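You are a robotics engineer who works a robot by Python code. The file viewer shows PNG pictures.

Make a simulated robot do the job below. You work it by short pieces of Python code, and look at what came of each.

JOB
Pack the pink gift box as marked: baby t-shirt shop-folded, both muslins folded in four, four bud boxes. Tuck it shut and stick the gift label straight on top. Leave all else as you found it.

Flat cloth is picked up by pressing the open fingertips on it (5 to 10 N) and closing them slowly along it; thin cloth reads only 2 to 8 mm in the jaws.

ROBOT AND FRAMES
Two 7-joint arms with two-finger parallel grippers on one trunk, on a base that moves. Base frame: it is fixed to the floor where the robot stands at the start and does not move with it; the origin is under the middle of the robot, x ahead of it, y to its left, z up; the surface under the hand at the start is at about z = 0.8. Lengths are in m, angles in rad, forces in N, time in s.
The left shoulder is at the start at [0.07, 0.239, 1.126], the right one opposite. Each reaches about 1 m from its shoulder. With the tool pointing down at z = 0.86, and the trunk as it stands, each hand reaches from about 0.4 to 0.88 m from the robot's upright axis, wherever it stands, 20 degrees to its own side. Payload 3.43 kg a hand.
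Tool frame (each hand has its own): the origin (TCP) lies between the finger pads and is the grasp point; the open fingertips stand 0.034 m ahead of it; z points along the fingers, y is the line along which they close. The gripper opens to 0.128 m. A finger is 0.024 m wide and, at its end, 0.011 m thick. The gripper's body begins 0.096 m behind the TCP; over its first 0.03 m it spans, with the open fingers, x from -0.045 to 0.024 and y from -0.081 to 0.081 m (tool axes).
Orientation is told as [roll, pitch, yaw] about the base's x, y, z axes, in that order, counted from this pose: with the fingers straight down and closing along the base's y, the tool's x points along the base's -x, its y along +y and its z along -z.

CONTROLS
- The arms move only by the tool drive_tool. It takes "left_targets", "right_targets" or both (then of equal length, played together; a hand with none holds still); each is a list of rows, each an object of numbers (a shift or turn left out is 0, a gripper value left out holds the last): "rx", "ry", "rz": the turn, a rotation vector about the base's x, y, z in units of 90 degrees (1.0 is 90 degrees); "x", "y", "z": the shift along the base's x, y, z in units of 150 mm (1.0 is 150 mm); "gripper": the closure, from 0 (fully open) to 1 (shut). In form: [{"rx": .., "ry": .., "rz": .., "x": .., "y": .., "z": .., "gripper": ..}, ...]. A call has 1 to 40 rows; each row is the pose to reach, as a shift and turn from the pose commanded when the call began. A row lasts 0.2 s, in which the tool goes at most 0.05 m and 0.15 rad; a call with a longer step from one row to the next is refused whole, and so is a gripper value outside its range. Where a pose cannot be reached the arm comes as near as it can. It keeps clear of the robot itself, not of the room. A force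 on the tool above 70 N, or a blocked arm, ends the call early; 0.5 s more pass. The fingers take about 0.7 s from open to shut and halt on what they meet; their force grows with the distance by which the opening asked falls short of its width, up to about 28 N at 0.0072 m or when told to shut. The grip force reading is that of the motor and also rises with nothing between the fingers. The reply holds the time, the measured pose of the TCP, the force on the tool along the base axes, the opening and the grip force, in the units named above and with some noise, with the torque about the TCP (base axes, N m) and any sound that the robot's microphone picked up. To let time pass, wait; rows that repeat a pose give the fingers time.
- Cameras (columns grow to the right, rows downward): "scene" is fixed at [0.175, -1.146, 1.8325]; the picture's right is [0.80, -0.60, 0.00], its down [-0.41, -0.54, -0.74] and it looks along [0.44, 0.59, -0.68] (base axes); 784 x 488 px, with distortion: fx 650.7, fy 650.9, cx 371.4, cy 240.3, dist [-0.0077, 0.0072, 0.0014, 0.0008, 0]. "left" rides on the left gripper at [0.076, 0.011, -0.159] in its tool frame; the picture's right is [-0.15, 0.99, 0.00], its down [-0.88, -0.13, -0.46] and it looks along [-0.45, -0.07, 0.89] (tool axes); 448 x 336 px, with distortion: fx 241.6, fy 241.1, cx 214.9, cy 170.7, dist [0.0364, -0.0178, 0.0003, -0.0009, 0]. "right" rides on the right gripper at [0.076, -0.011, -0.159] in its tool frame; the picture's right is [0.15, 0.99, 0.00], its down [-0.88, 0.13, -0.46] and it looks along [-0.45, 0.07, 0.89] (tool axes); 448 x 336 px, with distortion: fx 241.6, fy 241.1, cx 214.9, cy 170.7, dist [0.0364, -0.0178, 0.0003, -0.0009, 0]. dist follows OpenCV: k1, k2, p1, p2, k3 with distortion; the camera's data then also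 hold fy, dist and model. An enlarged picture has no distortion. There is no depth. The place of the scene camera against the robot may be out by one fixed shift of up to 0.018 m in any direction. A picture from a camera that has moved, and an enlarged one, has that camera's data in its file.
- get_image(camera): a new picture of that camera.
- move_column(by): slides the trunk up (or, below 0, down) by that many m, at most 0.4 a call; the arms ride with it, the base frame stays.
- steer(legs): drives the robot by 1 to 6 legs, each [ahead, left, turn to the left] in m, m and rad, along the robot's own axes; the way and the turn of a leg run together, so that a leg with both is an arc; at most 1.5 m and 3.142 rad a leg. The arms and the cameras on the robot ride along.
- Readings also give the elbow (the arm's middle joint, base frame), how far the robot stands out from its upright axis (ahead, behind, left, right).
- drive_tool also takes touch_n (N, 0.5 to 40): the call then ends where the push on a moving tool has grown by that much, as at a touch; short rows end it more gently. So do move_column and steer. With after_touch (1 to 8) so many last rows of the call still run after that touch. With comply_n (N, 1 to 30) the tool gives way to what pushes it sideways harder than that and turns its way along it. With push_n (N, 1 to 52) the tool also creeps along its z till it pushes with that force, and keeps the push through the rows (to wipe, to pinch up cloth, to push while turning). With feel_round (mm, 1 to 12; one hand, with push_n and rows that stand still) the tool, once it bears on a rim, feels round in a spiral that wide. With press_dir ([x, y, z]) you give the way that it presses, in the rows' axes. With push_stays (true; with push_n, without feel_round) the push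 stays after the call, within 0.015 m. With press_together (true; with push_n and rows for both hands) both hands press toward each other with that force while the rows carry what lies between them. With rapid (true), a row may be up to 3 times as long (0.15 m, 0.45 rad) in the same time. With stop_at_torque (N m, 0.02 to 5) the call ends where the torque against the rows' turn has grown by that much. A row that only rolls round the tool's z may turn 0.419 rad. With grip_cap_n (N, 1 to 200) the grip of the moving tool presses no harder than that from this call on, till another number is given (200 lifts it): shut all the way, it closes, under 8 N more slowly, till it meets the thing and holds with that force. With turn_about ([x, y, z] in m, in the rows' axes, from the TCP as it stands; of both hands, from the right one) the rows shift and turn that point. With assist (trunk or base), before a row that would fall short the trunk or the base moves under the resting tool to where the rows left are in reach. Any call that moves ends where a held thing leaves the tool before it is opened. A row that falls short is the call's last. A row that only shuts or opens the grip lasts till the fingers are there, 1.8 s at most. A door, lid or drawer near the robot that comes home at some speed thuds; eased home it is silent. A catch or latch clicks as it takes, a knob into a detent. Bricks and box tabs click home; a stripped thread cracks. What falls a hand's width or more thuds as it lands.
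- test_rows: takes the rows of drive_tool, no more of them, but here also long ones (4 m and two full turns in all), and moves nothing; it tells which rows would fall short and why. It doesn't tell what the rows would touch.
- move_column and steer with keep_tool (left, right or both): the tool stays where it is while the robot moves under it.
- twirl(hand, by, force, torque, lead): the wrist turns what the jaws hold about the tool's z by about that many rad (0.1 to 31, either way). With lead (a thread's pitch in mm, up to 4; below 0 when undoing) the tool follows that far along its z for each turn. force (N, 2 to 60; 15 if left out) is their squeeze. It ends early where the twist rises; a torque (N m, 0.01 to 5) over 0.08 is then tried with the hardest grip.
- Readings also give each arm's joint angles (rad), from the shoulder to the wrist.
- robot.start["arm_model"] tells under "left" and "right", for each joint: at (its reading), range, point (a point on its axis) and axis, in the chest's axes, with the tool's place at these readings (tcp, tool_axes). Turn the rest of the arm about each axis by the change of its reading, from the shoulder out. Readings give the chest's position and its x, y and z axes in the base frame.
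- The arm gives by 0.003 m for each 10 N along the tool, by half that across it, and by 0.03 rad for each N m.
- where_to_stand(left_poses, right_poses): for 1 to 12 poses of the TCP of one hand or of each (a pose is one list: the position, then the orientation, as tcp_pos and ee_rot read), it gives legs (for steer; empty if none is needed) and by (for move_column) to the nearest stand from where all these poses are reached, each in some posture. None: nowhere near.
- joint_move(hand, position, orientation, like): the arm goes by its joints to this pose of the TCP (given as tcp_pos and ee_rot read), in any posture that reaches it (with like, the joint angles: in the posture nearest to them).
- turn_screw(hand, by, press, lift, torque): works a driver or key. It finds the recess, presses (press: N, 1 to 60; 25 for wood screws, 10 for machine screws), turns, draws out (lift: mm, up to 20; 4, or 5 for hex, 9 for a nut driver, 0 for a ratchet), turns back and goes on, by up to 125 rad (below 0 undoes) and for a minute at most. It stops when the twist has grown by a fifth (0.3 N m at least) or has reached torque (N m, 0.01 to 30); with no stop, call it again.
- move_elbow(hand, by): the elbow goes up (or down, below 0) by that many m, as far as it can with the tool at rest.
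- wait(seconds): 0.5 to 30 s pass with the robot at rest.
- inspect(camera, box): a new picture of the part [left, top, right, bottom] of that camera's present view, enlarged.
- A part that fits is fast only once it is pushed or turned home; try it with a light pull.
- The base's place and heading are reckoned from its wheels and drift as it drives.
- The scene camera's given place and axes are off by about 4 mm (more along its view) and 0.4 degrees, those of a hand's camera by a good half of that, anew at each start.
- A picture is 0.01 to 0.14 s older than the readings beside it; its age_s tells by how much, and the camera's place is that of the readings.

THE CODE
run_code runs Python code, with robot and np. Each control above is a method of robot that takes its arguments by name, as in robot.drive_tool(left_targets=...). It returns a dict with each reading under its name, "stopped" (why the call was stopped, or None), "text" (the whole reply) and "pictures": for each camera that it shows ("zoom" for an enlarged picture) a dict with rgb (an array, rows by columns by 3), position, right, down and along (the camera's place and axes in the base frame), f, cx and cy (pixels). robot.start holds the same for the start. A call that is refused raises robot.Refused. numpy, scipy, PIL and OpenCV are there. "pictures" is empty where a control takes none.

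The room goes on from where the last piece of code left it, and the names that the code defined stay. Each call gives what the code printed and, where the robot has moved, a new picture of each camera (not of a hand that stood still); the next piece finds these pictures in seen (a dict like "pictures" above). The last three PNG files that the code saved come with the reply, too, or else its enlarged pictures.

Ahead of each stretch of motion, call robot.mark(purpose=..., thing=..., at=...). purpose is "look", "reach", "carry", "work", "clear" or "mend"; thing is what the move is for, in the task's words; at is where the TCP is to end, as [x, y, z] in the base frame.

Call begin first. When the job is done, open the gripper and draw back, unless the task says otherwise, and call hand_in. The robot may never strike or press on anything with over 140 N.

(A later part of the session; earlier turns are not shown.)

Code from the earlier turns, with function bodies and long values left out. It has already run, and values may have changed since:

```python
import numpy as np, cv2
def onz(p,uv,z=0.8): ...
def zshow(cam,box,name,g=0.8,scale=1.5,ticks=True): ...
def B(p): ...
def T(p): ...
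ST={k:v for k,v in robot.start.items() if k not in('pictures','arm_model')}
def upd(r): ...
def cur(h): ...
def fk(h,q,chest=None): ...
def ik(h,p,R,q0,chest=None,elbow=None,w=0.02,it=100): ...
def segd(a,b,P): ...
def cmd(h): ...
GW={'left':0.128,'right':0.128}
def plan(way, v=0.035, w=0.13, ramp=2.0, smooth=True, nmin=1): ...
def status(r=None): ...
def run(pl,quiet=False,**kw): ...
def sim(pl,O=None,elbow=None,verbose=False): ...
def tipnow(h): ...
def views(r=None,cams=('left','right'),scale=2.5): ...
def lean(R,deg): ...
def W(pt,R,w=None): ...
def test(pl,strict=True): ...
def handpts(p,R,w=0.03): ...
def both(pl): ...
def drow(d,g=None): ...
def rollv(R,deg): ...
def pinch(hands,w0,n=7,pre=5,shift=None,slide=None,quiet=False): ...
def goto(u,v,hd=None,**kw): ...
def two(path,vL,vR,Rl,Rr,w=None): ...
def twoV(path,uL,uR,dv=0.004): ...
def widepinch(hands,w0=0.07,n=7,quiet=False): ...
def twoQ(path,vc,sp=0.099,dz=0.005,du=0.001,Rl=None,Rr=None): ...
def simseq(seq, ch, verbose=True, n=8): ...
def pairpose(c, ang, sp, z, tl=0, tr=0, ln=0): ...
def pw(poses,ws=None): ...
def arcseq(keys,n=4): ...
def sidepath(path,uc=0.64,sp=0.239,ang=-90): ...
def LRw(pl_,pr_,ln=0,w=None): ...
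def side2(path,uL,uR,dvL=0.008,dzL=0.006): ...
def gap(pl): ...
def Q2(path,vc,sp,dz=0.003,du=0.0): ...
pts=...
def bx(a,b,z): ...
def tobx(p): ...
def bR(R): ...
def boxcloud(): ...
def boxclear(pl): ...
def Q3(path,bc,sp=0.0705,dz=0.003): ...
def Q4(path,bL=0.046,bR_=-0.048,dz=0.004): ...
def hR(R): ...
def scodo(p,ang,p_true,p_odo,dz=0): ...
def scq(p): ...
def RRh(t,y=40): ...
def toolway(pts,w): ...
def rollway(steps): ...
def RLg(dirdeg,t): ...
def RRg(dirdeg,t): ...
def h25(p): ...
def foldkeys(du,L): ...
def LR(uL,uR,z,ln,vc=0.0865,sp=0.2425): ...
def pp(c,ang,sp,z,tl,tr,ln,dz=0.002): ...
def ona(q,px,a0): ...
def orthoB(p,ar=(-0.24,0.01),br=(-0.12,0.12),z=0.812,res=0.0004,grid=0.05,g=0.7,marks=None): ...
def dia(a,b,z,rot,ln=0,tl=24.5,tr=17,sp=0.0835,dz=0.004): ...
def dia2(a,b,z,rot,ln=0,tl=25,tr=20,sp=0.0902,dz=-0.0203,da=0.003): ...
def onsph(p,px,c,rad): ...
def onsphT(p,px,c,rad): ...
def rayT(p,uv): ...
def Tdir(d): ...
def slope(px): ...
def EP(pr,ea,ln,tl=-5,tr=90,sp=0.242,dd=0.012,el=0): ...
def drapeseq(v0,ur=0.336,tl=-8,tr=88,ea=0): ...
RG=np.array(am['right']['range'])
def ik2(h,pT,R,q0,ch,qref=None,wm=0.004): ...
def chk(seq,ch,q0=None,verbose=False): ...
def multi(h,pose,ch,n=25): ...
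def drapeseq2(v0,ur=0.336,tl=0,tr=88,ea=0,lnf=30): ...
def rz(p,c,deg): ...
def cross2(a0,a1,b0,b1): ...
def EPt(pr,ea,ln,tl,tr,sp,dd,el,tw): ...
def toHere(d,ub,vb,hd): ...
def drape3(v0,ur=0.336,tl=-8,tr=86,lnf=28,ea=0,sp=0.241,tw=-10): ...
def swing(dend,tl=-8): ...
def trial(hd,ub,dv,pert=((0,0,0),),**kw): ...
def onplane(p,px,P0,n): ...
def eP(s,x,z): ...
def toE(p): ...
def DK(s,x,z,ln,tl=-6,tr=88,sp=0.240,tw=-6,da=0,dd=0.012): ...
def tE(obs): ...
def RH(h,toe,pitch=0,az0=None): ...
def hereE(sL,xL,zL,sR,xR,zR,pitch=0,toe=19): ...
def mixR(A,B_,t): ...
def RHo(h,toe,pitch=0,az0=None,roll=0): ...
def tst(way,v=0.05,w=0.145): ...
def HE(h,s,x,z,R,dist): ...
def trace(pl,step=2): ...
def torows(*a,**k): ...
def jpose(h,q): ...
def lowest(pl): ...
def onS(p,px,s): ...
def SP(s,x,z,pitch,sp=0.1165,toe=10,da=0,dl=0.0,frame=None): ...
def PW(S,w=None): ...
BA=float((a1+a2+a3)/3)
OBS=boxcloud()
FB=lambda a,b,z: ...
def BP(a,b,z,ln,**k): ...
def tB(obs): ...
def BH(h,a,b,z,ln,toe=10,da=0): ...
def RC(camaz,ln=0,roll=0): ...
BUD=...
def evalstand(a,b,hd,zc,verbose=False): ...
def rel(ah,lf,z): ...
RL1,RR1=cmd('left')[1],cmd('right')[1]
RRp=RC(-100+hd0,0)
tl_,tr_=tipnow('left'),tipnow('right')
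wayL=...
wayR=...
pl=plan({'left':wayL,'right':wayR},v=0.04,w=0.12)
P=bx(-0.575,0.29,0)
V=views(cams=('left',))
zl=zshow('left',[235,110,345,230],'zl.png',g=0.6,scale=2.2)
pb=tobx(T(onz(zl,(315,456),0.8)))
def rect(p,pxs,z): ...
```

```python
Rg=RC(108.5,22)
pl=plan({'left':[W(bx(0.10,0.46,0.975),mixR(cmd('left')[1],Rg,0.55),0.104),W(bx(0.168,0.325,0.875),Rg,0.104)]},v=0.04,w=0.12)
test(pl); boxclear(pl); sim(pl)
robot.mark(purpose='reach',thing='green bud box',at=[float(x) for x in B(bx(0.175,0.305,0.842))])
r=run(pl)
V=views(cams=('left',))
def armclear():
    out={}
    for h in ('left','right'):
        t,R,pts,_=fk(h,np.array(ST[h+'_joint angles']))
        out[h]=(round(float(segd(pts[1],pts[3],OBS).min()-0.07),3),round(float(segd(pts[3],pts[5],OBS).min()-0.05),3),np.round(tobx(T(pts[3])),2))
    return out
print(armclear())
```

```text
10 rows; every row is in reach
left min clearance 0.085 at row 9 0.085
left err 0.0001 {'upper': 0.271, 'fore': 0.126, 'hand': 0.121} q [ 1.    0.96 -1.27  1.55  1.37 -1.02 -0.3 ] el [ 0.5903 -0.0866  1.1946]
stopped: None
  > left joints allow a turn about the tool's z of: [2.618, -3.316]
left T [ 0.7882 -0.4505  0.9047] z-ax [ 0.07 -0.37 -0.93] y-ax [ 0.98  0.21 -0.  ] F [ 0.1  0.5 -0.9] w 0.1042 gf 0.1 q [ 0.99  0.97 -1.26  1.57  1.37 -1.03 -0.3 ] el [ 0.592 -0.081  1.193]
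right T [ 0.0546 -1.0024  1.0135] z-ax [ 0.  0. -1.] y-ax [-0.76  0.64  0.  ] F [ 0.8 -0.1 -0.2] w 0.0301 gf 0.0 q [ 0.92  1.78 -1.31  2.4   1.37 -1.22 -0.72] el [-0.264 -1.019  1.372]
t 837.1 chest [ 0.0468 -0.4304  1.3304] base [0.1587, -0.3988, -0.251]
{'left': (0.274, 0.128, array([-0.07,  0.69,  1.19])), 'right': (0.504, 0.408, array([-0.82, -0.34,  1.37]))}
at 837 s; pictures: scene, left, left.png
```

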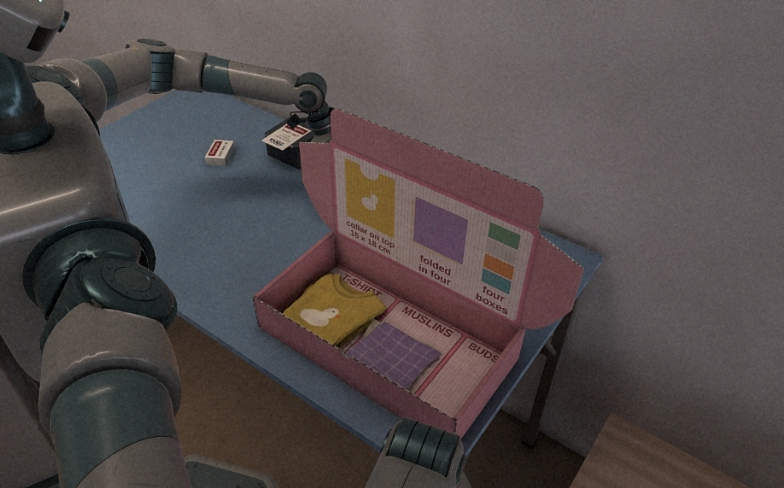

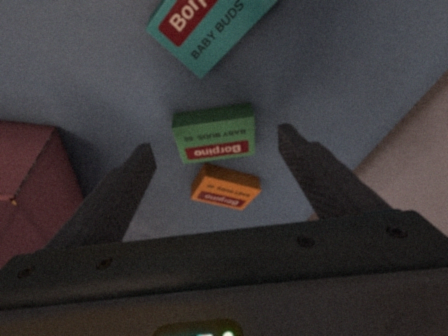

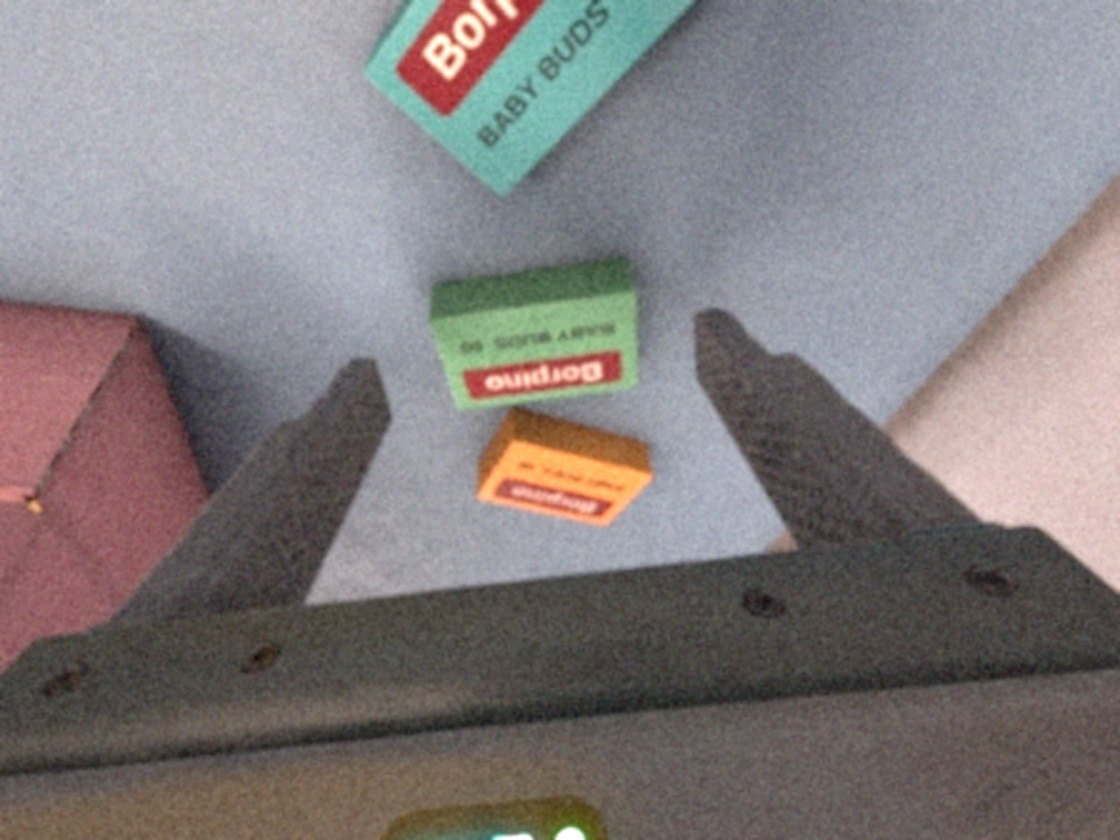

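```python
pL=V['left']
b1=tobx(T(onz(pL,h25((432,287)),0.8))); b2=tobx(T(onz(pL,h25((629,258)),0.8)))
for z in (0.822,0.825,0.828): print(z,np.round(tobx(T(onz(pL,h25((431,318)),z)))-b1,4),np.round(tobx(T(onz(pL,h25((637,288)),z)))-b2,4))
g=rect(pL,[h25(p) for p in [(431,318),(637,288),(637,383),(460,408)]],0.825); print(g)
o=rect(pL,[h25(p) for p in [(511,441),(653,472),(605,526),(477,498)]],0.825); print(o)
BUD['orange']['meas']=o
c=g[0]; Rg=RC(g[3]+90,22); ax=Rg[:,2]
TZ=0.8115
tipG=bx(c[0],c[1],TZ)+T(ax)*0.0*1
# centre of pad overlap is ~6 mm up the finger: shift the tip forward so that the overlap is centred
cdir=np.array([np.cos(np.radians(g[3]+90+BA)),np.sin(np.radians(g[3]+90+BA)),0]); tipG=tipG-0.003*cdir
pl=plan({'left':[W(tipG+np.array([0,0,0.025])+0.008*cdir,Rg,0.102),W(tipG,Rg,0.100)]},v=0.022,w=0.1); test(pl); boxclear(pl)
r=run(pl,quiet=True)
r=upd(robot.drive_tool(left_targets=[{'gripper':1.0}]*3,grip_cap_n=6)); GW['left']=0.0; status(r)
GOFF=tobx(tipnow('left'))-c; print(GOFF)
zl=zshow('left',[130,80,300,210],'zl.png',g=0.6,scale=2.0)
```

```text
0.822 [0.0009 0.0005 0.022 ] [-0.0001  0.0004  0.022 ]
0.825 [0.001 0.003 0.025] [-0.0013  0.0024  0.025 ]
0.828 [0.0011 0.0054 0.028 ] [-0.0024  0.0045  0.028 ]
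(array([0.1793, 0.2938, 0.825 ]), 0.0845, 0.0545, 18.9, -72.4)
(array([0.2108, 0.1964, 0.825 ]), 0.0845, 0.0566, -13.1, -102.0)
6 rows; every row is in reach
left min clearance 0.085 at row 0 0.085
stopped: None
  > left joints allow a turn about the tool's z of: [2.618, -3.491]
left T [ 0.7969 -0.4857  0.8418] z-ax [ 0.08 -0.36 -0.93] y-ax [ 0.98  0.22 -0.  ] F [ 0.8  0.5 -1.1] w 0.0837 gf 5.9 q [ 0.94  0.84 -1.27  1.4   1.32 -0.96 -0.33] el [ 0.596 -0.127  1.156]
right T [ 0.0548 -1.0026  1.0133] z-ax [ 0.  0. -1.] y-ax [-0.76  0.64  0.  ] F [ 0.6 -0.2 -0.2] w 0.0301 gf 0.1 q [ 0.92  1.78 -1.31  2.4   1.37 -1.22 -0.72] el [-0.264 -1.019  1.372]
t 840.7 chest [ 0.047  -0.4308  1.3304] base [0.1587, -0.3988, -0.251]
[ 0.0027 -0.0004 -0.0147]
at 841 s; pictures: scene, left, zl.png
```

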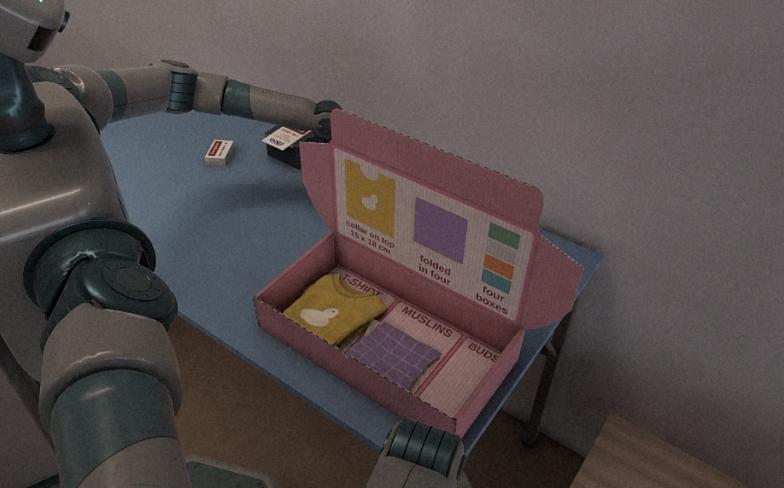

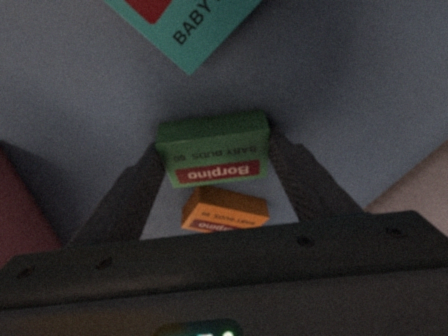

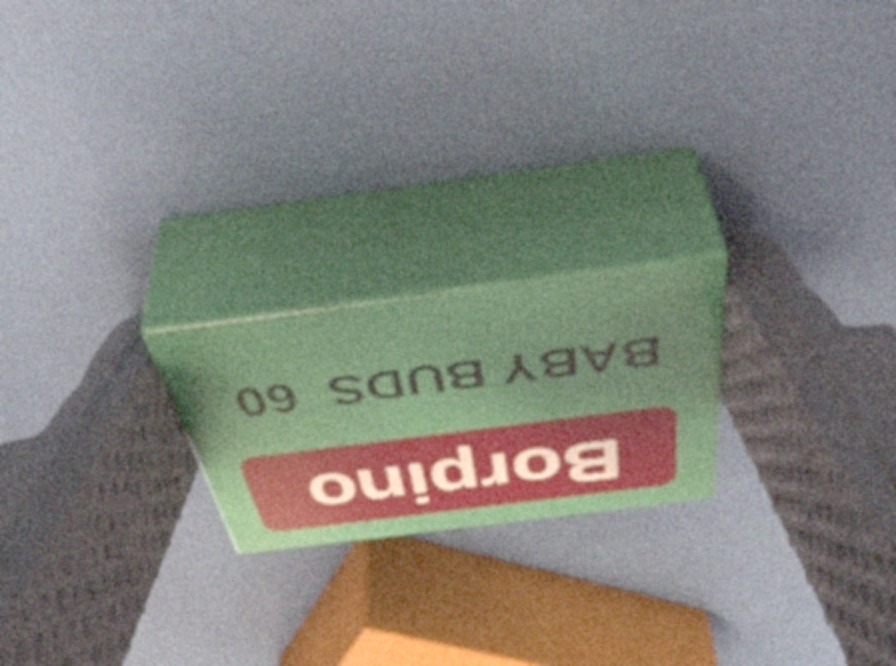

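```python
HB=0.023
g=rect(zl,[(144,329),(726,251),(711,497),(238,553)],0.8+HB); print(g)
def held(g):
    """box centre (bottom) in the tool frame, from the tip"""
    p,R=cur('left'); X=B(bx(g[0][0],g[0][1],0.8)); return R.T@(X-(p+0.034*R[:,2]))
HO=held(g); print(HO)
def boxpose(a,b,z,R):  # tip that puts the held box's bottom centre there
    return bx(a,b,z)-T(R@HO)
def transit_in(R0,Rp,slot,start):
    az=lambda t: mixR(R0,Rp,t)
    return [W(start+np.array([0,0,0.03]),R0),W(start+np.array([-0.012,0.035,0.085]),R0),W(bx(0.10,0.47,0.955),az(0.12)),W(bx(-0.07,0.50,0.975),az(0.35)),W(bx(-0.18,0.36,0.98),az(0.6)),W(bx(-0.18,0.12,0.975),az(0.85)),W(boxpose(slot-0.035,-0.118,0.915,Rp),Rp)]
Rp=RC(180,22,0)
pl=plan({'left':transit_in(cmd('left')[1],Rp,-0.027,tipnow('left'))},v=0.042,w=0.12); test(pl); boxclear(pl); both(pl)
print(len(pl['left']))
```

```text
(array([0.183 , 0.2898, 0.823 ]), 0.0858, 0.056, 18.6, -71.9)
[ 0.0003 -0.0001  0.0109]
30 rows; left hand would fall short: row 12, 13, 14, 15, 16, 17, 18, 19, 20, 21, 22, 23, 24, 25, 26, 27, 28, 29, 30 (row 12: joint 4 at its end (1 is at the shoulder); short by 0.005 m and 0.017 rad; another posture of the arm reaches the last pose; with assist the robot looks for a place from which the rows are in reach)
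Traceback (most recent call last):
  File "code302", line 13, in <module>
    pl=plan({'left':transit_in(cmd('left')[1],Rp,-0.027,tipnow('left'))},v=0.042,w=0.12); test(pl); boxclear(pl); both(pl)
                                                                                          ~~~~^^^^
  File "code20", line 7, in test
    if strict: assert 'every row is in reach' in t
                      ^^^^^^^^^^^^^^^^^^^^^^^^^^^^
AssertionError
at 841 s; pictures: scene
```

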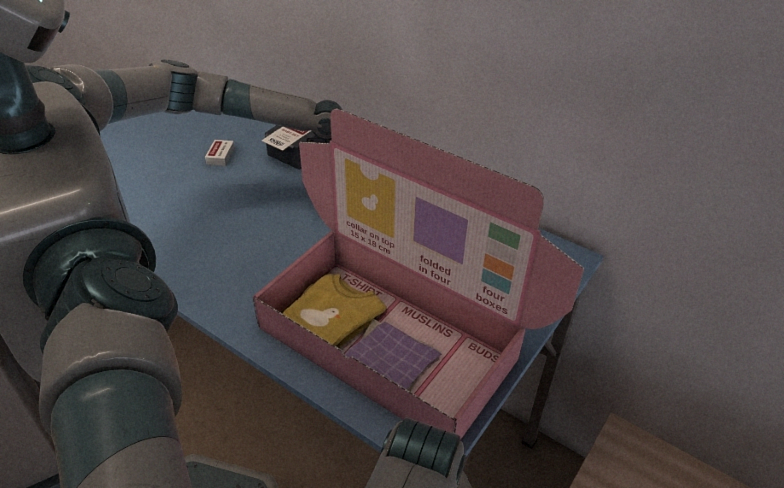

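```python
def transit_in(cam0,ln0,pc,lnp,slot,start,Rp,dcam=None):
    dc=(pc-cam0) if dcam is None else dcam
    R0=cmd('left')[1]
    mid=[(0.09,0.46,0.935,0.12,ln0*0.6),(-0.05,0.47,0.945,0.35,2),(-0.135,0.36,0.945,0.6,0),(-0.16,0.16,0.945,0.85,lnp*0.4)]
    c=np.array([np.cos(np.radians(cam0+BA)),np.sin(np.radians(cam0+BA)),0])
    return [W(start+np.array([0,0,0.03]),R0),W(start+np.array([0,0.02,0.075])+0.015*c,R0)]+[W(bx(a,b,z),RC(cam0+dc*t,ln)) for a,b,z,t,ln in mid]+[W(boxpose(slot-0.035,-0.118,0.915,Rp),Rp)]
way=transit_in(108.6,22,180,22,-0.027,tipnow('left'),Rp)
pl=plan({'left':way},v=0.042,w=0.12); test(pl,strict=False); boxclear(pl)
Q=sim(pl)
print(type(Q))
for i,q in enumerate(Q['left']):
    t,R,pts,_=fk('left',q)
    if i%2==0: print(i,np.round(q,2),'el',np.round(tobx(T(pts[3])),2),'up %.3f fore %.3f'%(segd(pts[1],pts[3],OBS).min()-0.07,segd(pts[3],pts[5],OBS).min()-0.05))
print(np.round(tobx(T(pts[1])),3),np.linalg.norm(pts[3]-pts[1]))
```

```text
27 rows; every row is in reach
left min clearance 0.048 at row 15 0.065
left err 0.0001 {'upper': -0.028, 'fore': -0.008, 'hand': 0.069} q [ 1.17 -0.18 -1.46  1.27  0.77 -1.71  1.79] el [ 0.5014 -0.5435  1.1724]
<class 'dict'>
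Traceback (most recent call last):
  File "code303", line 12, in <module>
    t,R,pts,_=fk('left',q)
              ~~^^^^^^^^^^
  File "code8", line 25, in fk
    t=Rm@(p-Ri@p)+t; Rm=Rm@Ri
      ~~^^~~~~~~~
ValueError: matmul: Input operand 1 has a mismatch in its core dimension 0, with gufunc signature (n?,k),(k,m?)->(n?,m?) (size 7 is different from 3)
at 841 s; pictures: scene
```

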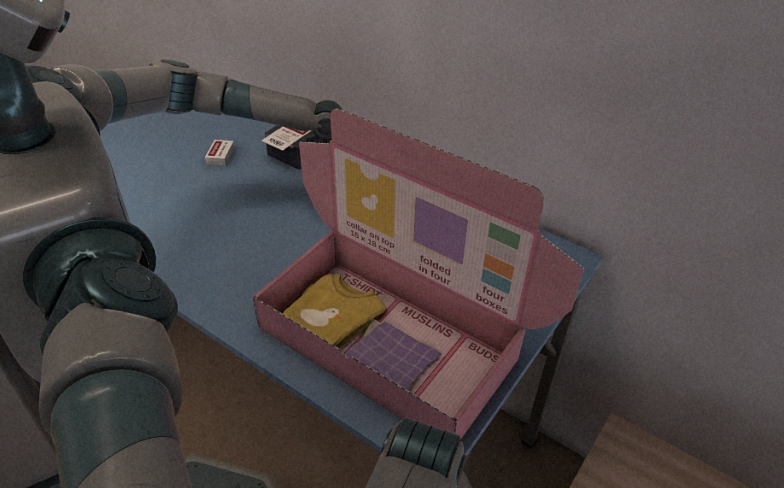

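```python
print(type(Q['left']),len(Q['left']),[type(x) for x in Q['left']][:2], np.shape(Q['left'][0]))
print([type(x) for x in ik('left',*cur('left'),np.array(ST['left_joint angles']))])
def jac(h,q,ch=None):
    t,R,pts,axs=fk(h,q,ch); return np.array([np.r_[np.cross(axs[i],t-pts[i]),axs[i]] for i in range(7)]).T,pts
def raise_elbow(h,q,dz,ch=None):
    q=np.array(q,float); p,R=fk(h,q,ch)[:2]; z0=fk(h,q,ch)[2][3][2]
    for k in range(200):
        J,pts=jac(h,q,ch); n=np.linalg.svd(J)[2][-1]
        d=fk(h,q+1e-3*n,ch)[2][3][2]-pts[3][2]
        if abs(d)<2e-6: break
        q2=ik(h,p,R,q+0.02*n*np.sign(d)*np.sign(dz),ch)[0]
        if np.min(np.minimum(q2-RG[:,0],RG[:,1]-q2))<0.03: break
        q=q2
        if abs(fk(h,q,ch)[2][3][2]-z0)>=abs(dz): break
    return q
def sim2(h,rows,q,ch=None,show=0,O=None):
    O=OBS if O is None else O; cu=cf=9; em=0; mm=9
    for i,(p,R,w) in enumerate(rows):
        q=ik(h,p,R,q,ch)[0]; t,Rt,pts,_=fk(h,q,ch); em=max(em,np.linalg.norm(t-p)); mm=min(mm,np.min(np.minimum(q-RG[:,0],RG[:,1]-q)))
        a,b=segd(pts[1],pts[3],O).min()-0.07,segd(pts[3],pts[5],O).min()-0.05; cu=min(cu,a); cf=min(cf,b)
        if show and (i%show==0 or i==len(rows)-1): print(i,np.round(q,2),'el',np.round(tobx(T(pts[3])),2),'up %.3f fore %.3f'%(a,b))
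    return q,dict(err=round(float(em),4),margin=round(float(mm),2),up=round(float(cu),3),fore=round(float(cf),3))
qn=np.array(ST['left_joint angles'])
print(sim2('left',pl['left'],qn,show=3)[1])
for dz in (0.08,0.14,0.2):
    q1=raise_elbow('left',qn,dz); print(dz,np.round(q1,2),sim2('left',pl['left'],q1,show=(3 if dz==0.14 else 0))[1])
```

```text
Traceback (most recent call last):
  File "code304", line 1, in <module>
    print(type(Q['left']),len(Q['left']),[type(x) for x in Q['left']][:2], np.shape(Q['left'][0]))
                                                                           ~~~~~~~~^^^^^^^^^^^^^^
ValueError: setting an array element with a sequence. The requested array has an inhomogeneous shape after 1 dimensions. The detected shape was (3,) + inhomogeneous part.
at 841 s; pictures: none, as the robot has not moved
```

```python
res_=ik('left',*cur('left'),np.array(ST['left_joint angles'])); print([np.shape(x) if not isinstance(x,(list,tuple)) else 'seq' for x in res_])
def jac(h,q,ch=None):
    t,R,pts,axs=fk(h,q,ch); return np.array([np.r_[np.cross(axs[i],t-pts[i]),axs[i]] for i in range(7)]).T,pts
def raise_elbow(h,q,dz,ch=None):
    q=np.array(q,float); p,R=fk(h,q,ch)[:2]; z0=fk(h,q,ch)[2][3][2]
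    for k in range(200):
        J,pts=jac(h,q,ch); n=np.linalg.svd(J)[2][-1]
        d=fk(h,q+1e-3*n,ch)[2][3][2]-pts[3][2]
        if abs(d)<2e-6: break
        q2=ik(h,p,R,q+0.02*n*np.sign(d)*np.sign(dz),ch)[0]
        if np.min(np.minimum(q2-RG[:,0],RG[:,1]-q2))<0.03: break
        q=q2
        if abs(fk(h,q,ch)[2][3][2]-z0)>=abs(dz): break
    return q
def sim2(h,rows,q,ch=None,show=0,O=None):
    O=OBS if O is None else O; cu=cf=9; em=0; mm=9
    for i,(p,R,w) in enumerate(rows):
        q=ik(h,p,R,q,ch)[0]; t,Rt,pts,_=fk(h,q,ch); em=max(em,np.linalg.norm(t-p)); mm=min(mm,np.min(np.minimum(q-RG[:,0],RG[:,1]-q)))
        a,b=segd(pts[1],pts[3],O).min()-0.07,segd(pts[3],pts[5],O).min()-0.05; cu=min(cu,a); cf=min(cf,b)
        if show and (i%show==0 or i==len(rows)-1): print(i,np.round(q,2),'el',np.round(tobx(T(pts[3])),2),'up %.3f fore %.3f'%(a,b))
    return q,dict(err=round(float(em),4),margin=round(float(mm),2),up=round(float(cu),3),fore=round(float(cf),3))
qn=np.array(ST['left_joint angles'])
print(sim2('left',pl['left'],qn,show=3)[1])
for dz in (0.08,0.14,0.2):
    q1=raise_elbow('left',qn,dz); print(dz,np.round(q1,2),sim2('left',pl['left'],q1,show=(3 if dz==0.14 else 0))[1])
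```

```text
[(7,), (), (7, 3)]
0 [ 0.95  0.84 -1.27  1.41  1.32 -0.97 -0.32] el [-0.06  0.64  1.16] up 0.232 fore 0.114
3 [ 1.02  1.03 -1.24  1.63  1.37 -1.1  -0.25] el [-0.08  0.71  1.21] up 0.293 fore 0.141
6 [ 1.    1.28 -1.25  1.9   1.37 -1.18 -0.08] el [-0.13  0.78  1.26] up 0.352 fore 0.163
9 [ 0.98  1.35 -1.28  2.27  1.26 -1.37  0.48] el [-0.15  0.8   1.27] up 0.365 fore 0.127
12 [ 0.97  1.12 -1.3   2.48  1.19 -1.59  1.15] el [-0.1   0.74  1.22] up 0.317 fore 0.100
15 [ 1.    0.73 -1.33  2.44  1.12 -1.79  1.65] el [-0.04  0.59  1.16] up 0.189 fore 0.084
18 [ 1.03  0.38 -1.37  2.26  1.01 -1.93  1.95] el [-0.04  0.44  1.13] up 0.044 fore 0.026
21 [ 1.08  0.11 -1.42  1.92  0.89 -1.92  1.96] el [-0.06  0.33  1.13] up -0.028 fore -0.008
24 [ 1.15 -0.1  -1.45  1.46  0.79 -1.78  1.85] el [-0.09  0.25  1.16] up 0.033 fore 0.053
26 [ 1.17 -0.18 -1.46  1.27  0.77 -1.71  1.79] el [-0.11  0.22  1.17] up 0.050 fore 0.070
{'err': 0.0, 'margin': 0.04, 'up': -0.028, 'fore': -0.008}
0.08 [ 1.3   0.84 -1.89  1.4   1.59 -0.66 -0.28] {'err': 0.0, 'margin': 0.04, 'up': 0.002, 'fore': 0.021}
0 [ 1.56  0.73 -2.35  1.41  1.89 -0.43 -0.35] el [-0.    0.58  1.3 ] up 0.227 fore 0.116
3 [ 1.79  0.9  -2.45  1.63  1.82 -0.53 -0.27] el [-0.03  0.65  1.37] up 0.302 fore 0.141
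6 [ 2.    1.15 -2.55  1.9   1.56 -0.74 -0.02] el [-0.09  0.75  1.39] up 0.358 fore 0.163
9 [ 2.05  1.23 -2.55  2.27  1.31 -1.02  0.59] el [-0.11  0.77  1.38] up 0.368 fore 0.127
12 [ 1.88  0.97 -2.42  2.48  1.18 -1.07  1.36] el [-0.05  0.68  1.39] up 0.325 fore 0.100
15 [ 1.73  0.61 -2.21  2.44  1.16 -1.15  1.94] el [0.01 0.53 1.37] up 0.231 fore 0.106
18 [ 1.67  0.28 -2.07  2.26  1.2  -1.25  2.28] el [0.   0.39 1.36] up 0.116 fore 0.078
21 [ 1.64  0.03 -2.01  1.92  1.27 -1.3   2.28] el [-0.03  0.28  1.35] up 0.073 fore 0.082
24 [ 1.58 -0.17 -2.01  1.46  1.31 -1.3   2.12] el [-0.08  0.21  1.32] up 0.073 fore 0.087
26 [ 1.55 -0.25 -2.02  1.27  1.32 -1.3   2.03] el [-0.1   0.18  1.31] up 0.077 fore 0.092
0.14 [ 1.54  0.74 -2.34  1.4   1.9  -0.42 -0.37] {'err': 0.0, 'margin': 0.02, 'up': 0.071, 'fore': 0.077}
0.2 [ 1.62  0.66 -2.53  1.4   2.16 -0.31 -0.52] {'err': 0.0001, 'margin': 0.02, 'up': 0.071, 'fore': 0.077}
at 841 s; pictures: none, as the robot has not moved
```

```python
robot.mark(purpose='carry',thing='green bud box',at=[float(x) for x in B(bx(-0.04,-0.128,0.845))])
r=upd(robot.move_elbow(hand='left',by=0.125)); status(r)
def transit_in(cam0,ln0,lnp,dc,slot,start,Rp,zpre=0.915):
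    R0=cmd('left')[1]
    mid=[(0.10,0.46,0.93,0.12,ln0*0.6),(-0.03,0.465,0.94,0.35,0),(-0.125,0.36,0.94,0.6,-2),(-0.15,0.16,0.94,0.85,lnp*0.4)]
    c=np.array([np.cos(np.radians(cam0+BA)),np.sin(np.radians(cam0+BA)),0])
    return [W(start+np.array([0,0,0.03]),R0),W(start+np.array([0,0.02,0.075])+0.015*c,R0)]+[W(bx(a,b,z),RC(cam0+dc*t,ln)) for a,b,z,t,ln in mid]+[W(boxpose(slot-0.035,-0.118,zpre,Rp),Rp)]
way=transit_in(108.6,22,22,71.4,-0.027,tipnow('left'),Rp)
pl=plan({'left':way},v=0.042,w=0.12); test(pl); boxclear(pl); both(pl)
q_,info=sim2('left',pl['left'],np.array(ST['left_joint angles'])); print(info); assert info['up']>0.045
k=15
r=run({'left':pl['left'][:k]})
q_,info=sim2('left',pl['left'][k:],np.array(ST['left_joint angles'])); print(info,armclear())
if info['up']>0.04 and info['fore']>0.04 and not r['stopped']:
    r=run({'left':pl['left'][k:]}); print(armclear())
V=views(cams=('left',))
```

```text
stopped: None
left T [ 0.7969 -0.4862  0.8413] z-ax [ 0.08 -0.37 -0.93] y-ax [ 0.98  0.22 -0.01] F [ 0.4  0.2 -1.3] w 0.0837 gf 6.5 q [ 1.46  0.78 -2.2   1.4   1.78 -0.49 -0.32] el [ 0.644 -0.175  1.279]
right T [ 0.0548 -1.0029  1.013 ] z-ax [ 0.  0. -1.] y-ax [-0.76  0.64  0.  ] F [ 1.  -0.2 -0.1] w 0.0301 gf 0.1 q [ 0.92  1.78 -1.32  2.4   1.36 -1.21 -0.71] el [-0.263 -1.019  1.373]
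t 842.7 chest [ 0.0471 -0.4313  1.3323] base [0.1587, -0.3988, -0.25]
27 rows; every row is in reach
left min clearance 0.043 at row 15 0.065
left err 0.0001 {'upper': 0.063, 'fore': 0.069, 'hand': 0.054} q [ 1.54 -0.24 -2.    1.27  1.3  -1.31  2.03] el [ 0.512  -0.5745  1.3063]
hand-hand 0.229 arm-hand 0.254
{'err': 0.0, 'margin': 0.1, 'up': 0.063, 'fore': 0.069}
stopped: None
  > left joints allow a turn about the tool's z of: [4.712, -1.396]
left T [ 0.4915 -0.4405  0.9728] z-ax [ 0.01  0.   -1.  ] y-ax [0.51 0.86 0.01] F [ 0.2  0.6 -0.7] w 0.0837 gf 6.3 q [ 1.59  0.82 -2.04  2.42  1.22 -1.27  1.64] el [ 0.644 -0.161  1.322]
right T [ 0.0542 -1.0027  1.0133] z-ax [ 0.  0. -1.] y-ax [-0.76  0.64  0.  ] F [ 1.  -0.6  0.2] w 0.0301 gf 0.1 q [ 0.92  1.78 -1.31  2.41  1.37 -1.22 -0.72] el [-0.264 -1.019  1.371]
t 846.2 chest [ 0.0462 -0.4311  1.3292] base [0.1587, -0.3988, -0.25]
{'err': 0.0, 'margin': 0.12, 'up': 0.023, 'fore': 0.04} {'left': (0.256, 0.09, array([-0.01,  0.61,  1.32])), 'right': (0.503, 0.408, array([-0.82, -0.34,  1.37]))}
at 846 s; pictures: scene, left, left.png
```

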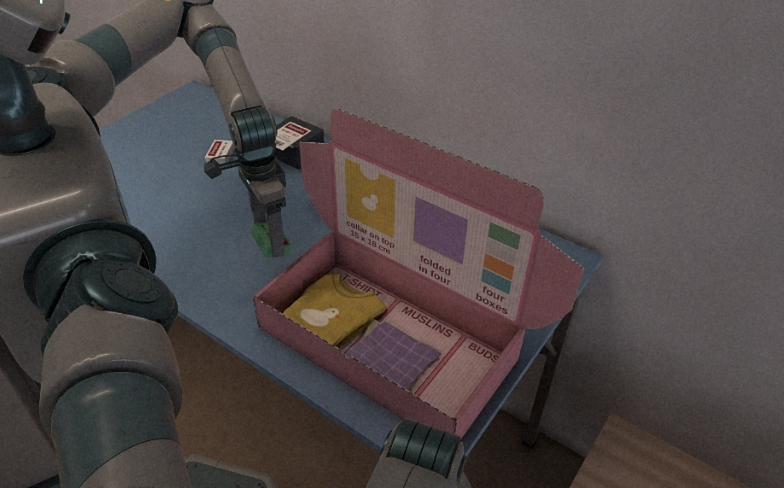

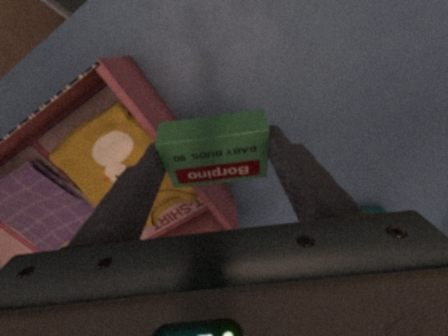

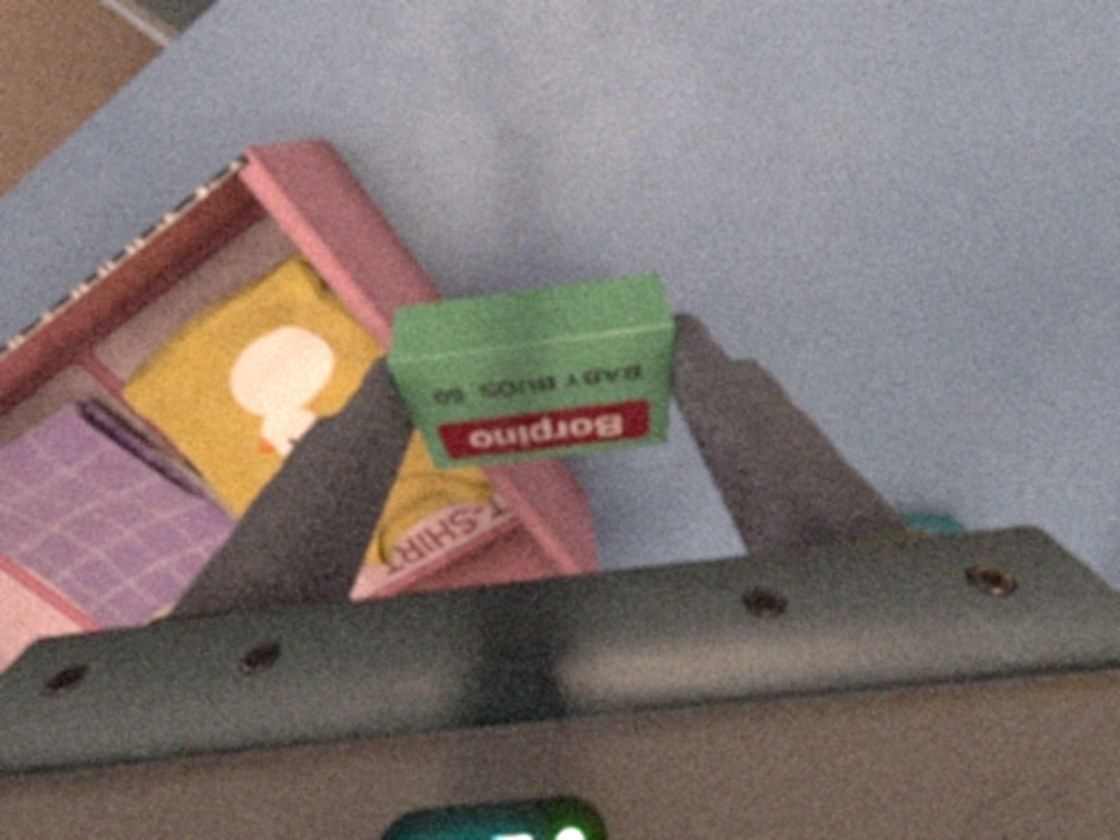

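```python
qn=np.array(ST['left_joint angles'])
for dz in (0.06,0.1,0.13):
    q1=raise_elbow('left',qn,dz); print(dz,np.round(q1,2),sim2('left',pl['left'][k:],q1)[1])
r=upd(robot.move_elbow(hand='left',by=0.10)); status(r)
rest={'left':pl['left'][k:]}; test(rest)
q_,info=sim2('left',rest['left'],np.array(ST['left_joint angles']),show=3); print(info); assert info['up']>0.065
r=run(rest); print(armclear())
V=views(cams=('left',))
```

```text
0.06 [ 1.8   0.72 -2.31  2.42  1.21 -1.07  1.73] {'err': 0.0, 'margin': 0.12, 'up': 0.077, 'fore': 0.077}
0.1 [ 1.91  0.63 -2.47  2.42  1.19 -0.93  1.79] {'err': 0.0, 'margin': 0.12, 'up': 0.104, 'fore': 0.09}
0.13 [ 1.95  0.58 -2.53  2.42  1.18 -0.86  1.83] {'err': 0.0, 'margin': 0.1, 'up': 0.114, 'fore': 0.094}
stopped: None
left T [ 0.4921 -0.4404  0.9726] z-ax [ 0.01  0.   -1.  ] y-ax [0.51 0.86 0.  ] F [-0.6 -0.2 -1. ] w 0.0837 gf 6.0 q [ 1.88  0.65 -2.44  2.42  1.19 -0.96  1.77] el [ 0.645 -0.219  1.415]
right T [ 0.0546 -1.0028  1.0132] z-ax [ 0.  0. -1.] y-ax [-0.76  0.64  0.  ] F [ 0.5 -0.4  0.3] w 0.0301 gf 0.1 q [ 0.92  1.78 -1.32  2.4   1.36 -1.22 -0.71] el [-0.263 -1.019  1.372]
t 847.7 chest [ 0.0465 -0.431   1.3314] base [0.1587, -0.3988, -0.25]
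12 rows; every row is in reach
0 [ 1.83  0.54 -2.35  2.39  1.18 -1.    1.94] el [0.   0.5  1.41] up 0.233 fore 0.095
3 [ 1.75  0.24 -2.18  2.23  1.21 -1.12  2.3 ] el [-0.    0.37  1.39] up 0.137 fore 0.089
6 [ 1.72 -0.01 -2.12  1.91  1.31 -1.18  2.3 ] el [-0.04  0.27  1.38] up 0.105 fore 0.100
9 [ 1.65 -0.2  -2.11  1.45  1.39 -1.21  2.13] el [-0.08  0.2   1.35] up 0.098 fore 0.102
11 [ 1.61 -0.28 -2.11  1.26  1.41 -1.21  2.05] el [-0.1   0.18  1.33] up 0.099 fore 0.103
{'err': 0.0, 'margin': 0.12, 'up': 0.098, 'fore': 0.088}
stopped: None
  > left joints allow a turn about the tool's z of: [5.061, -1.571]
left T [ 0.4967 -0.877   0.9551] z-ax [ 0.37 -0.04 -0.93] y-ax [0.11 0.99 0.  ] F [-0.5  1.2 -1.7] w 0.0837 gf 6.7 q [ 1.54 -0.23 -1.99  1.29  1.28 -1.32  2.05] el [ 0.517 -0.571  1.306]
right T [ 0.0546 -1.003   1.0132] z-ax [ 0.  0. -1.] y-ax [-0.76  0.64  0.  ] F [ 0.7 -0.7  0. ] w 0.0301 gf 0.1 q [ 0.92  1.77 -1.32  2.41  1.36 -1.22 -0.7 ] el [-0.263 -1.019  1.373]
t 850.7 chest [ 0.0459 -0.4335  1.3323] base [0.1587, -0.3988, -0.251]
{'left': (0.072, 0.089, array([-0.09,  0.19,  1.31])), 'right': (0.505, 0.408, array([-0.82, -0.34,  1.37]))}
at 851 s; pictures: scene, left, left.png
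```

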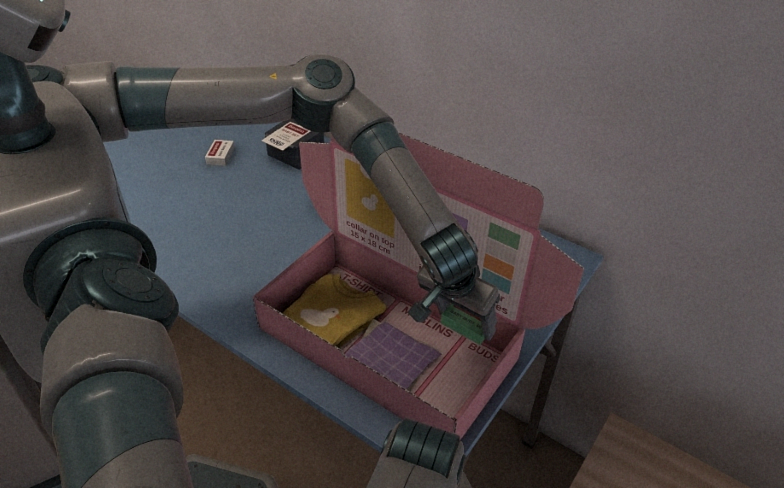

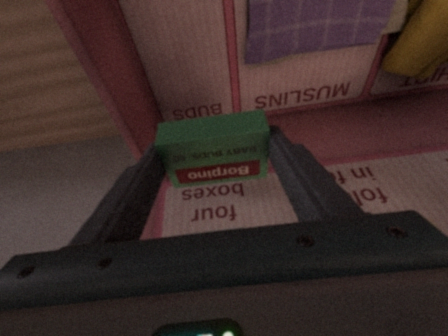

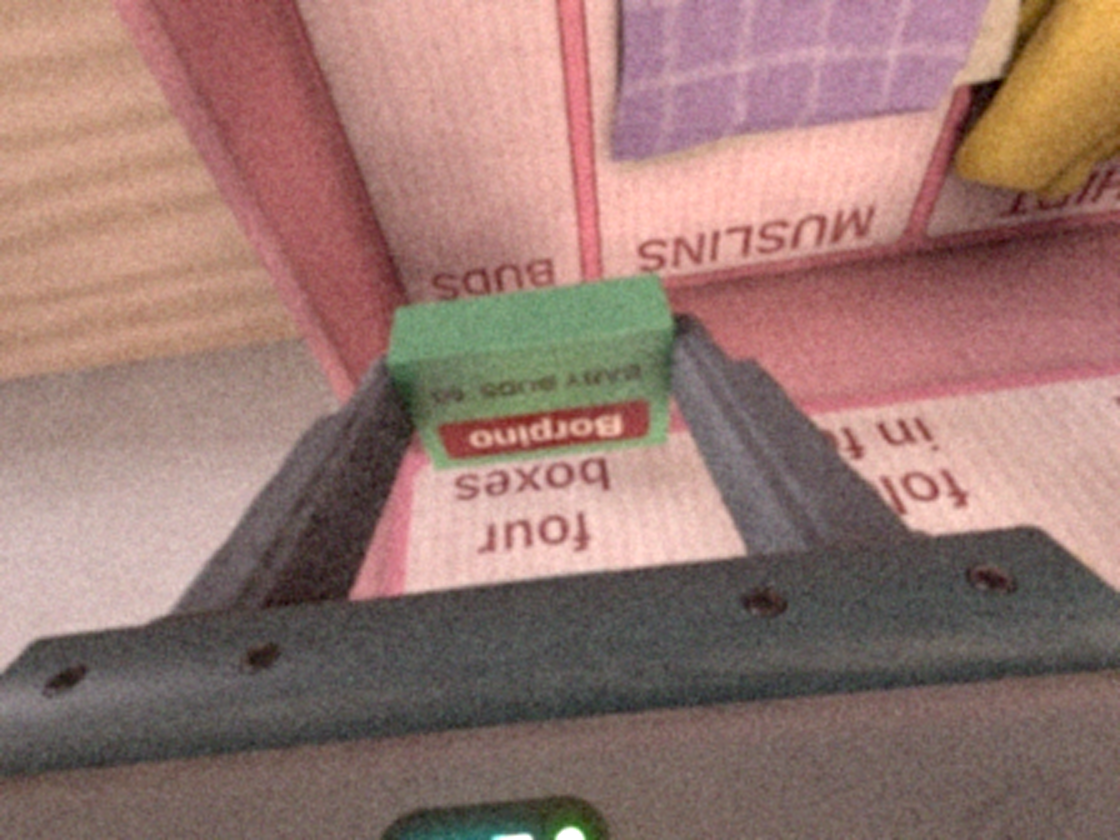

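```python
pL=V['left']
for nm,px,z in [('div',(570,0),.803),('div',(591,270),.803),('fieldL',(557,0),.803),('fieldL',(580,270),.803),('wall base',(295,0),.803),('wall base',(403,295),.803),('rim in',(142,0),.893),('rim in',(355,390),.893),('rim out',(115,0),.893),('rim out',(335,400),.893),('mus corner',(912,238),.803),('back line',(700,274),.803),('back base',(700,287),.803),('back base',(1110,224),.803),('purple',(612,161),.814)]:
    print(nm,np.round(tobx(T(onz(pL,h25(px),z))),4))
zl=zshow('left',[30,0,260,170],'zl.png',g=0.6,scale=2.2)
```

```text
div [-0.1374 -0.0871  0.803 ]
div [-0.0175 -0.0876  0.803 ]
fieldL [-0.1381 -0.0919  0.803 ]
fieldL [-0.0185 -0.0934  0.803 ]
wall base [-0.1523 -0.1873  0.803 ]
wall base [-0.0194 -0.1889  0.803 ]
rim in [-0.176  -0.1959  0.893 ]
rim in [-0.0393 -0.1949  0.893 ]
rim out [-0.1769 -0.2022  0.893 ]
rim out [-0.0352 -0.205   0.893 ]
mus corner [-0.0067  0.0788  0.803 ]
back line [-0.0044 -0.0297  0.803 ]
back base [ 0.0042 -0.0291  0.803 ]
back base [0.0033 0.1806 0.803 ]
purple [-0.0792 -0.0753  0.814 ]
at 851 s; pictures: zl.png
```

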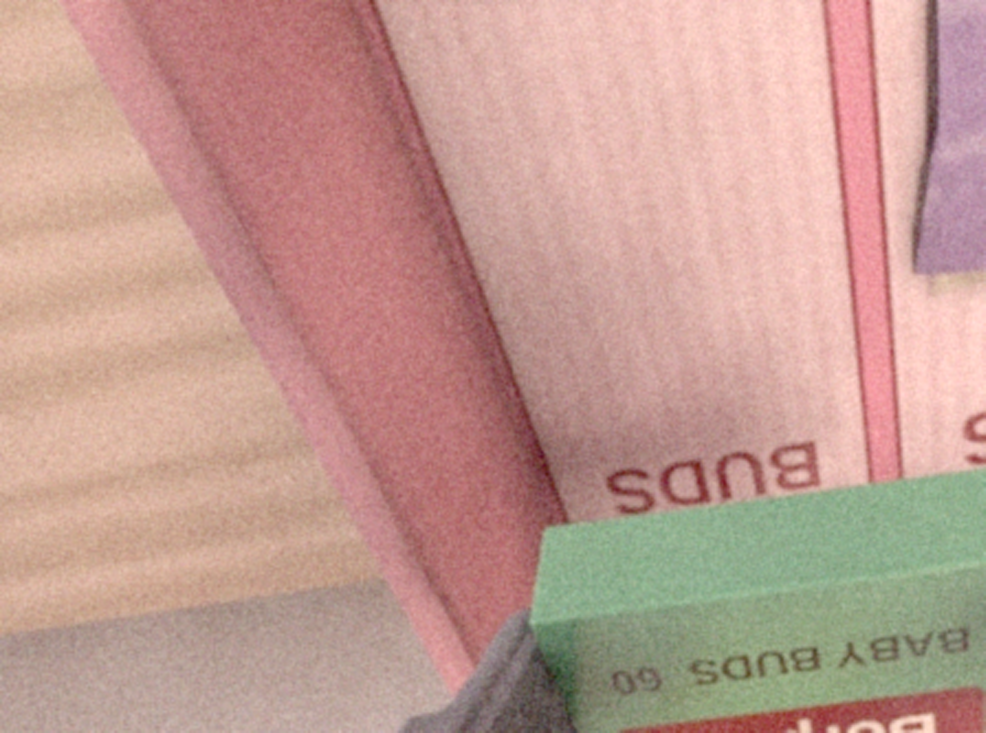

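```python
ROLL=8
def place(slot,bc,Rp,HO_,via=0.004,zf=0.8035):
    zc=zf+0.0425*np.sin(np.radians(ROLL))
    P=bx(slot,bc,zc)-T(Rp@HO_); ax=T(Rp[:,2]); da=bx(1,0,0)-bx(0,0,0); db=bx(0,1,0)-bx(0,0,0)
    return P,ax,da,db
Rp=RC(180,22,ROLL)
P,ax,da,db=place(-0.0325,-0.134,Rp,HO)
pl=plan({'left':[W(P-ax*0.06+db*0.002,Rp),W(P+np.array([0,0,0.015])-da*0.005+db*0.002,Rp),W(P,Rp)]},v=0.02,w=0.08); test(pl)
print(sim2('left',pl['left'],np.array(ST['left_joint angles']))[1])
def wallgap(rows,w):
    m=9
    for p,R,_ in rows:
        Pp=[]
        for zt,th in ((0.034,0.009),(0.015,0.011),(0.0,0.016),(-0.03,0.02),(-0.045,0.022),(-0.06,0.024),(-0.075,0.026)):
            for sx in (-0.012,0.012):
                for sy in (-1,1): Pp.append(tobx(T(p+R@np.array([sx,sy*(w/2+th),zt]))))
        Pp=np.array(Pp); k=Pp[:,2]<0.897
        if k.any(): m=min(m,Pp[k,1].min()+0.195)
    return round(m,4)
print(wallgap(pl['left'],0.085))
r=run(pl)
zl=zshow('left',[90,40,340,230],'zl.png',g=0.55,scale=2.2)
zs=zshow('scene',[400,280,540,410],'zs.png',g=0.55,scale=1.3)
```

```text
8 rows; every row is in reach
{'err': 0.0, 'margin': 0.17, 'up': 0.039, 'fore': 0.059}
0.0083
stopped: None
  > left joints allow a turn about the tool's z of: [5.061, -1.571]
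left T [ 0.5249 -0.8904  0.8495] z-ax [ 0.36 -0.17 -0.92] y-ax [ 0.11  0.98 -0.14] F [-0.2  0.7 -0.9] w 0.0837 gf 5.8 q [ 1.35 -0.21 -2.06  1.14  1.09 -1.09  2.07] el [ 0.513 -0.557  1.228]
right T [ 0.0544 -1.0032  1.0131] z-ax [ 0.  0. -1.] y-ax [-0.76  0.64  0.  ] F [ 0.5 -0.7  0.4] w 0.0301 gf 0.1 q [ 0.92  1.78 -1.32  2.41  1.36 -1.22 -0.71] el [-0.263 -1.019  1.372]
t 852.7 chest [ 0.0459 -0.4335  1.3316] base [0.1587, -0.3988, -0.251]
at 853 s; pictures: scene, left, zl.png, zs.png
```

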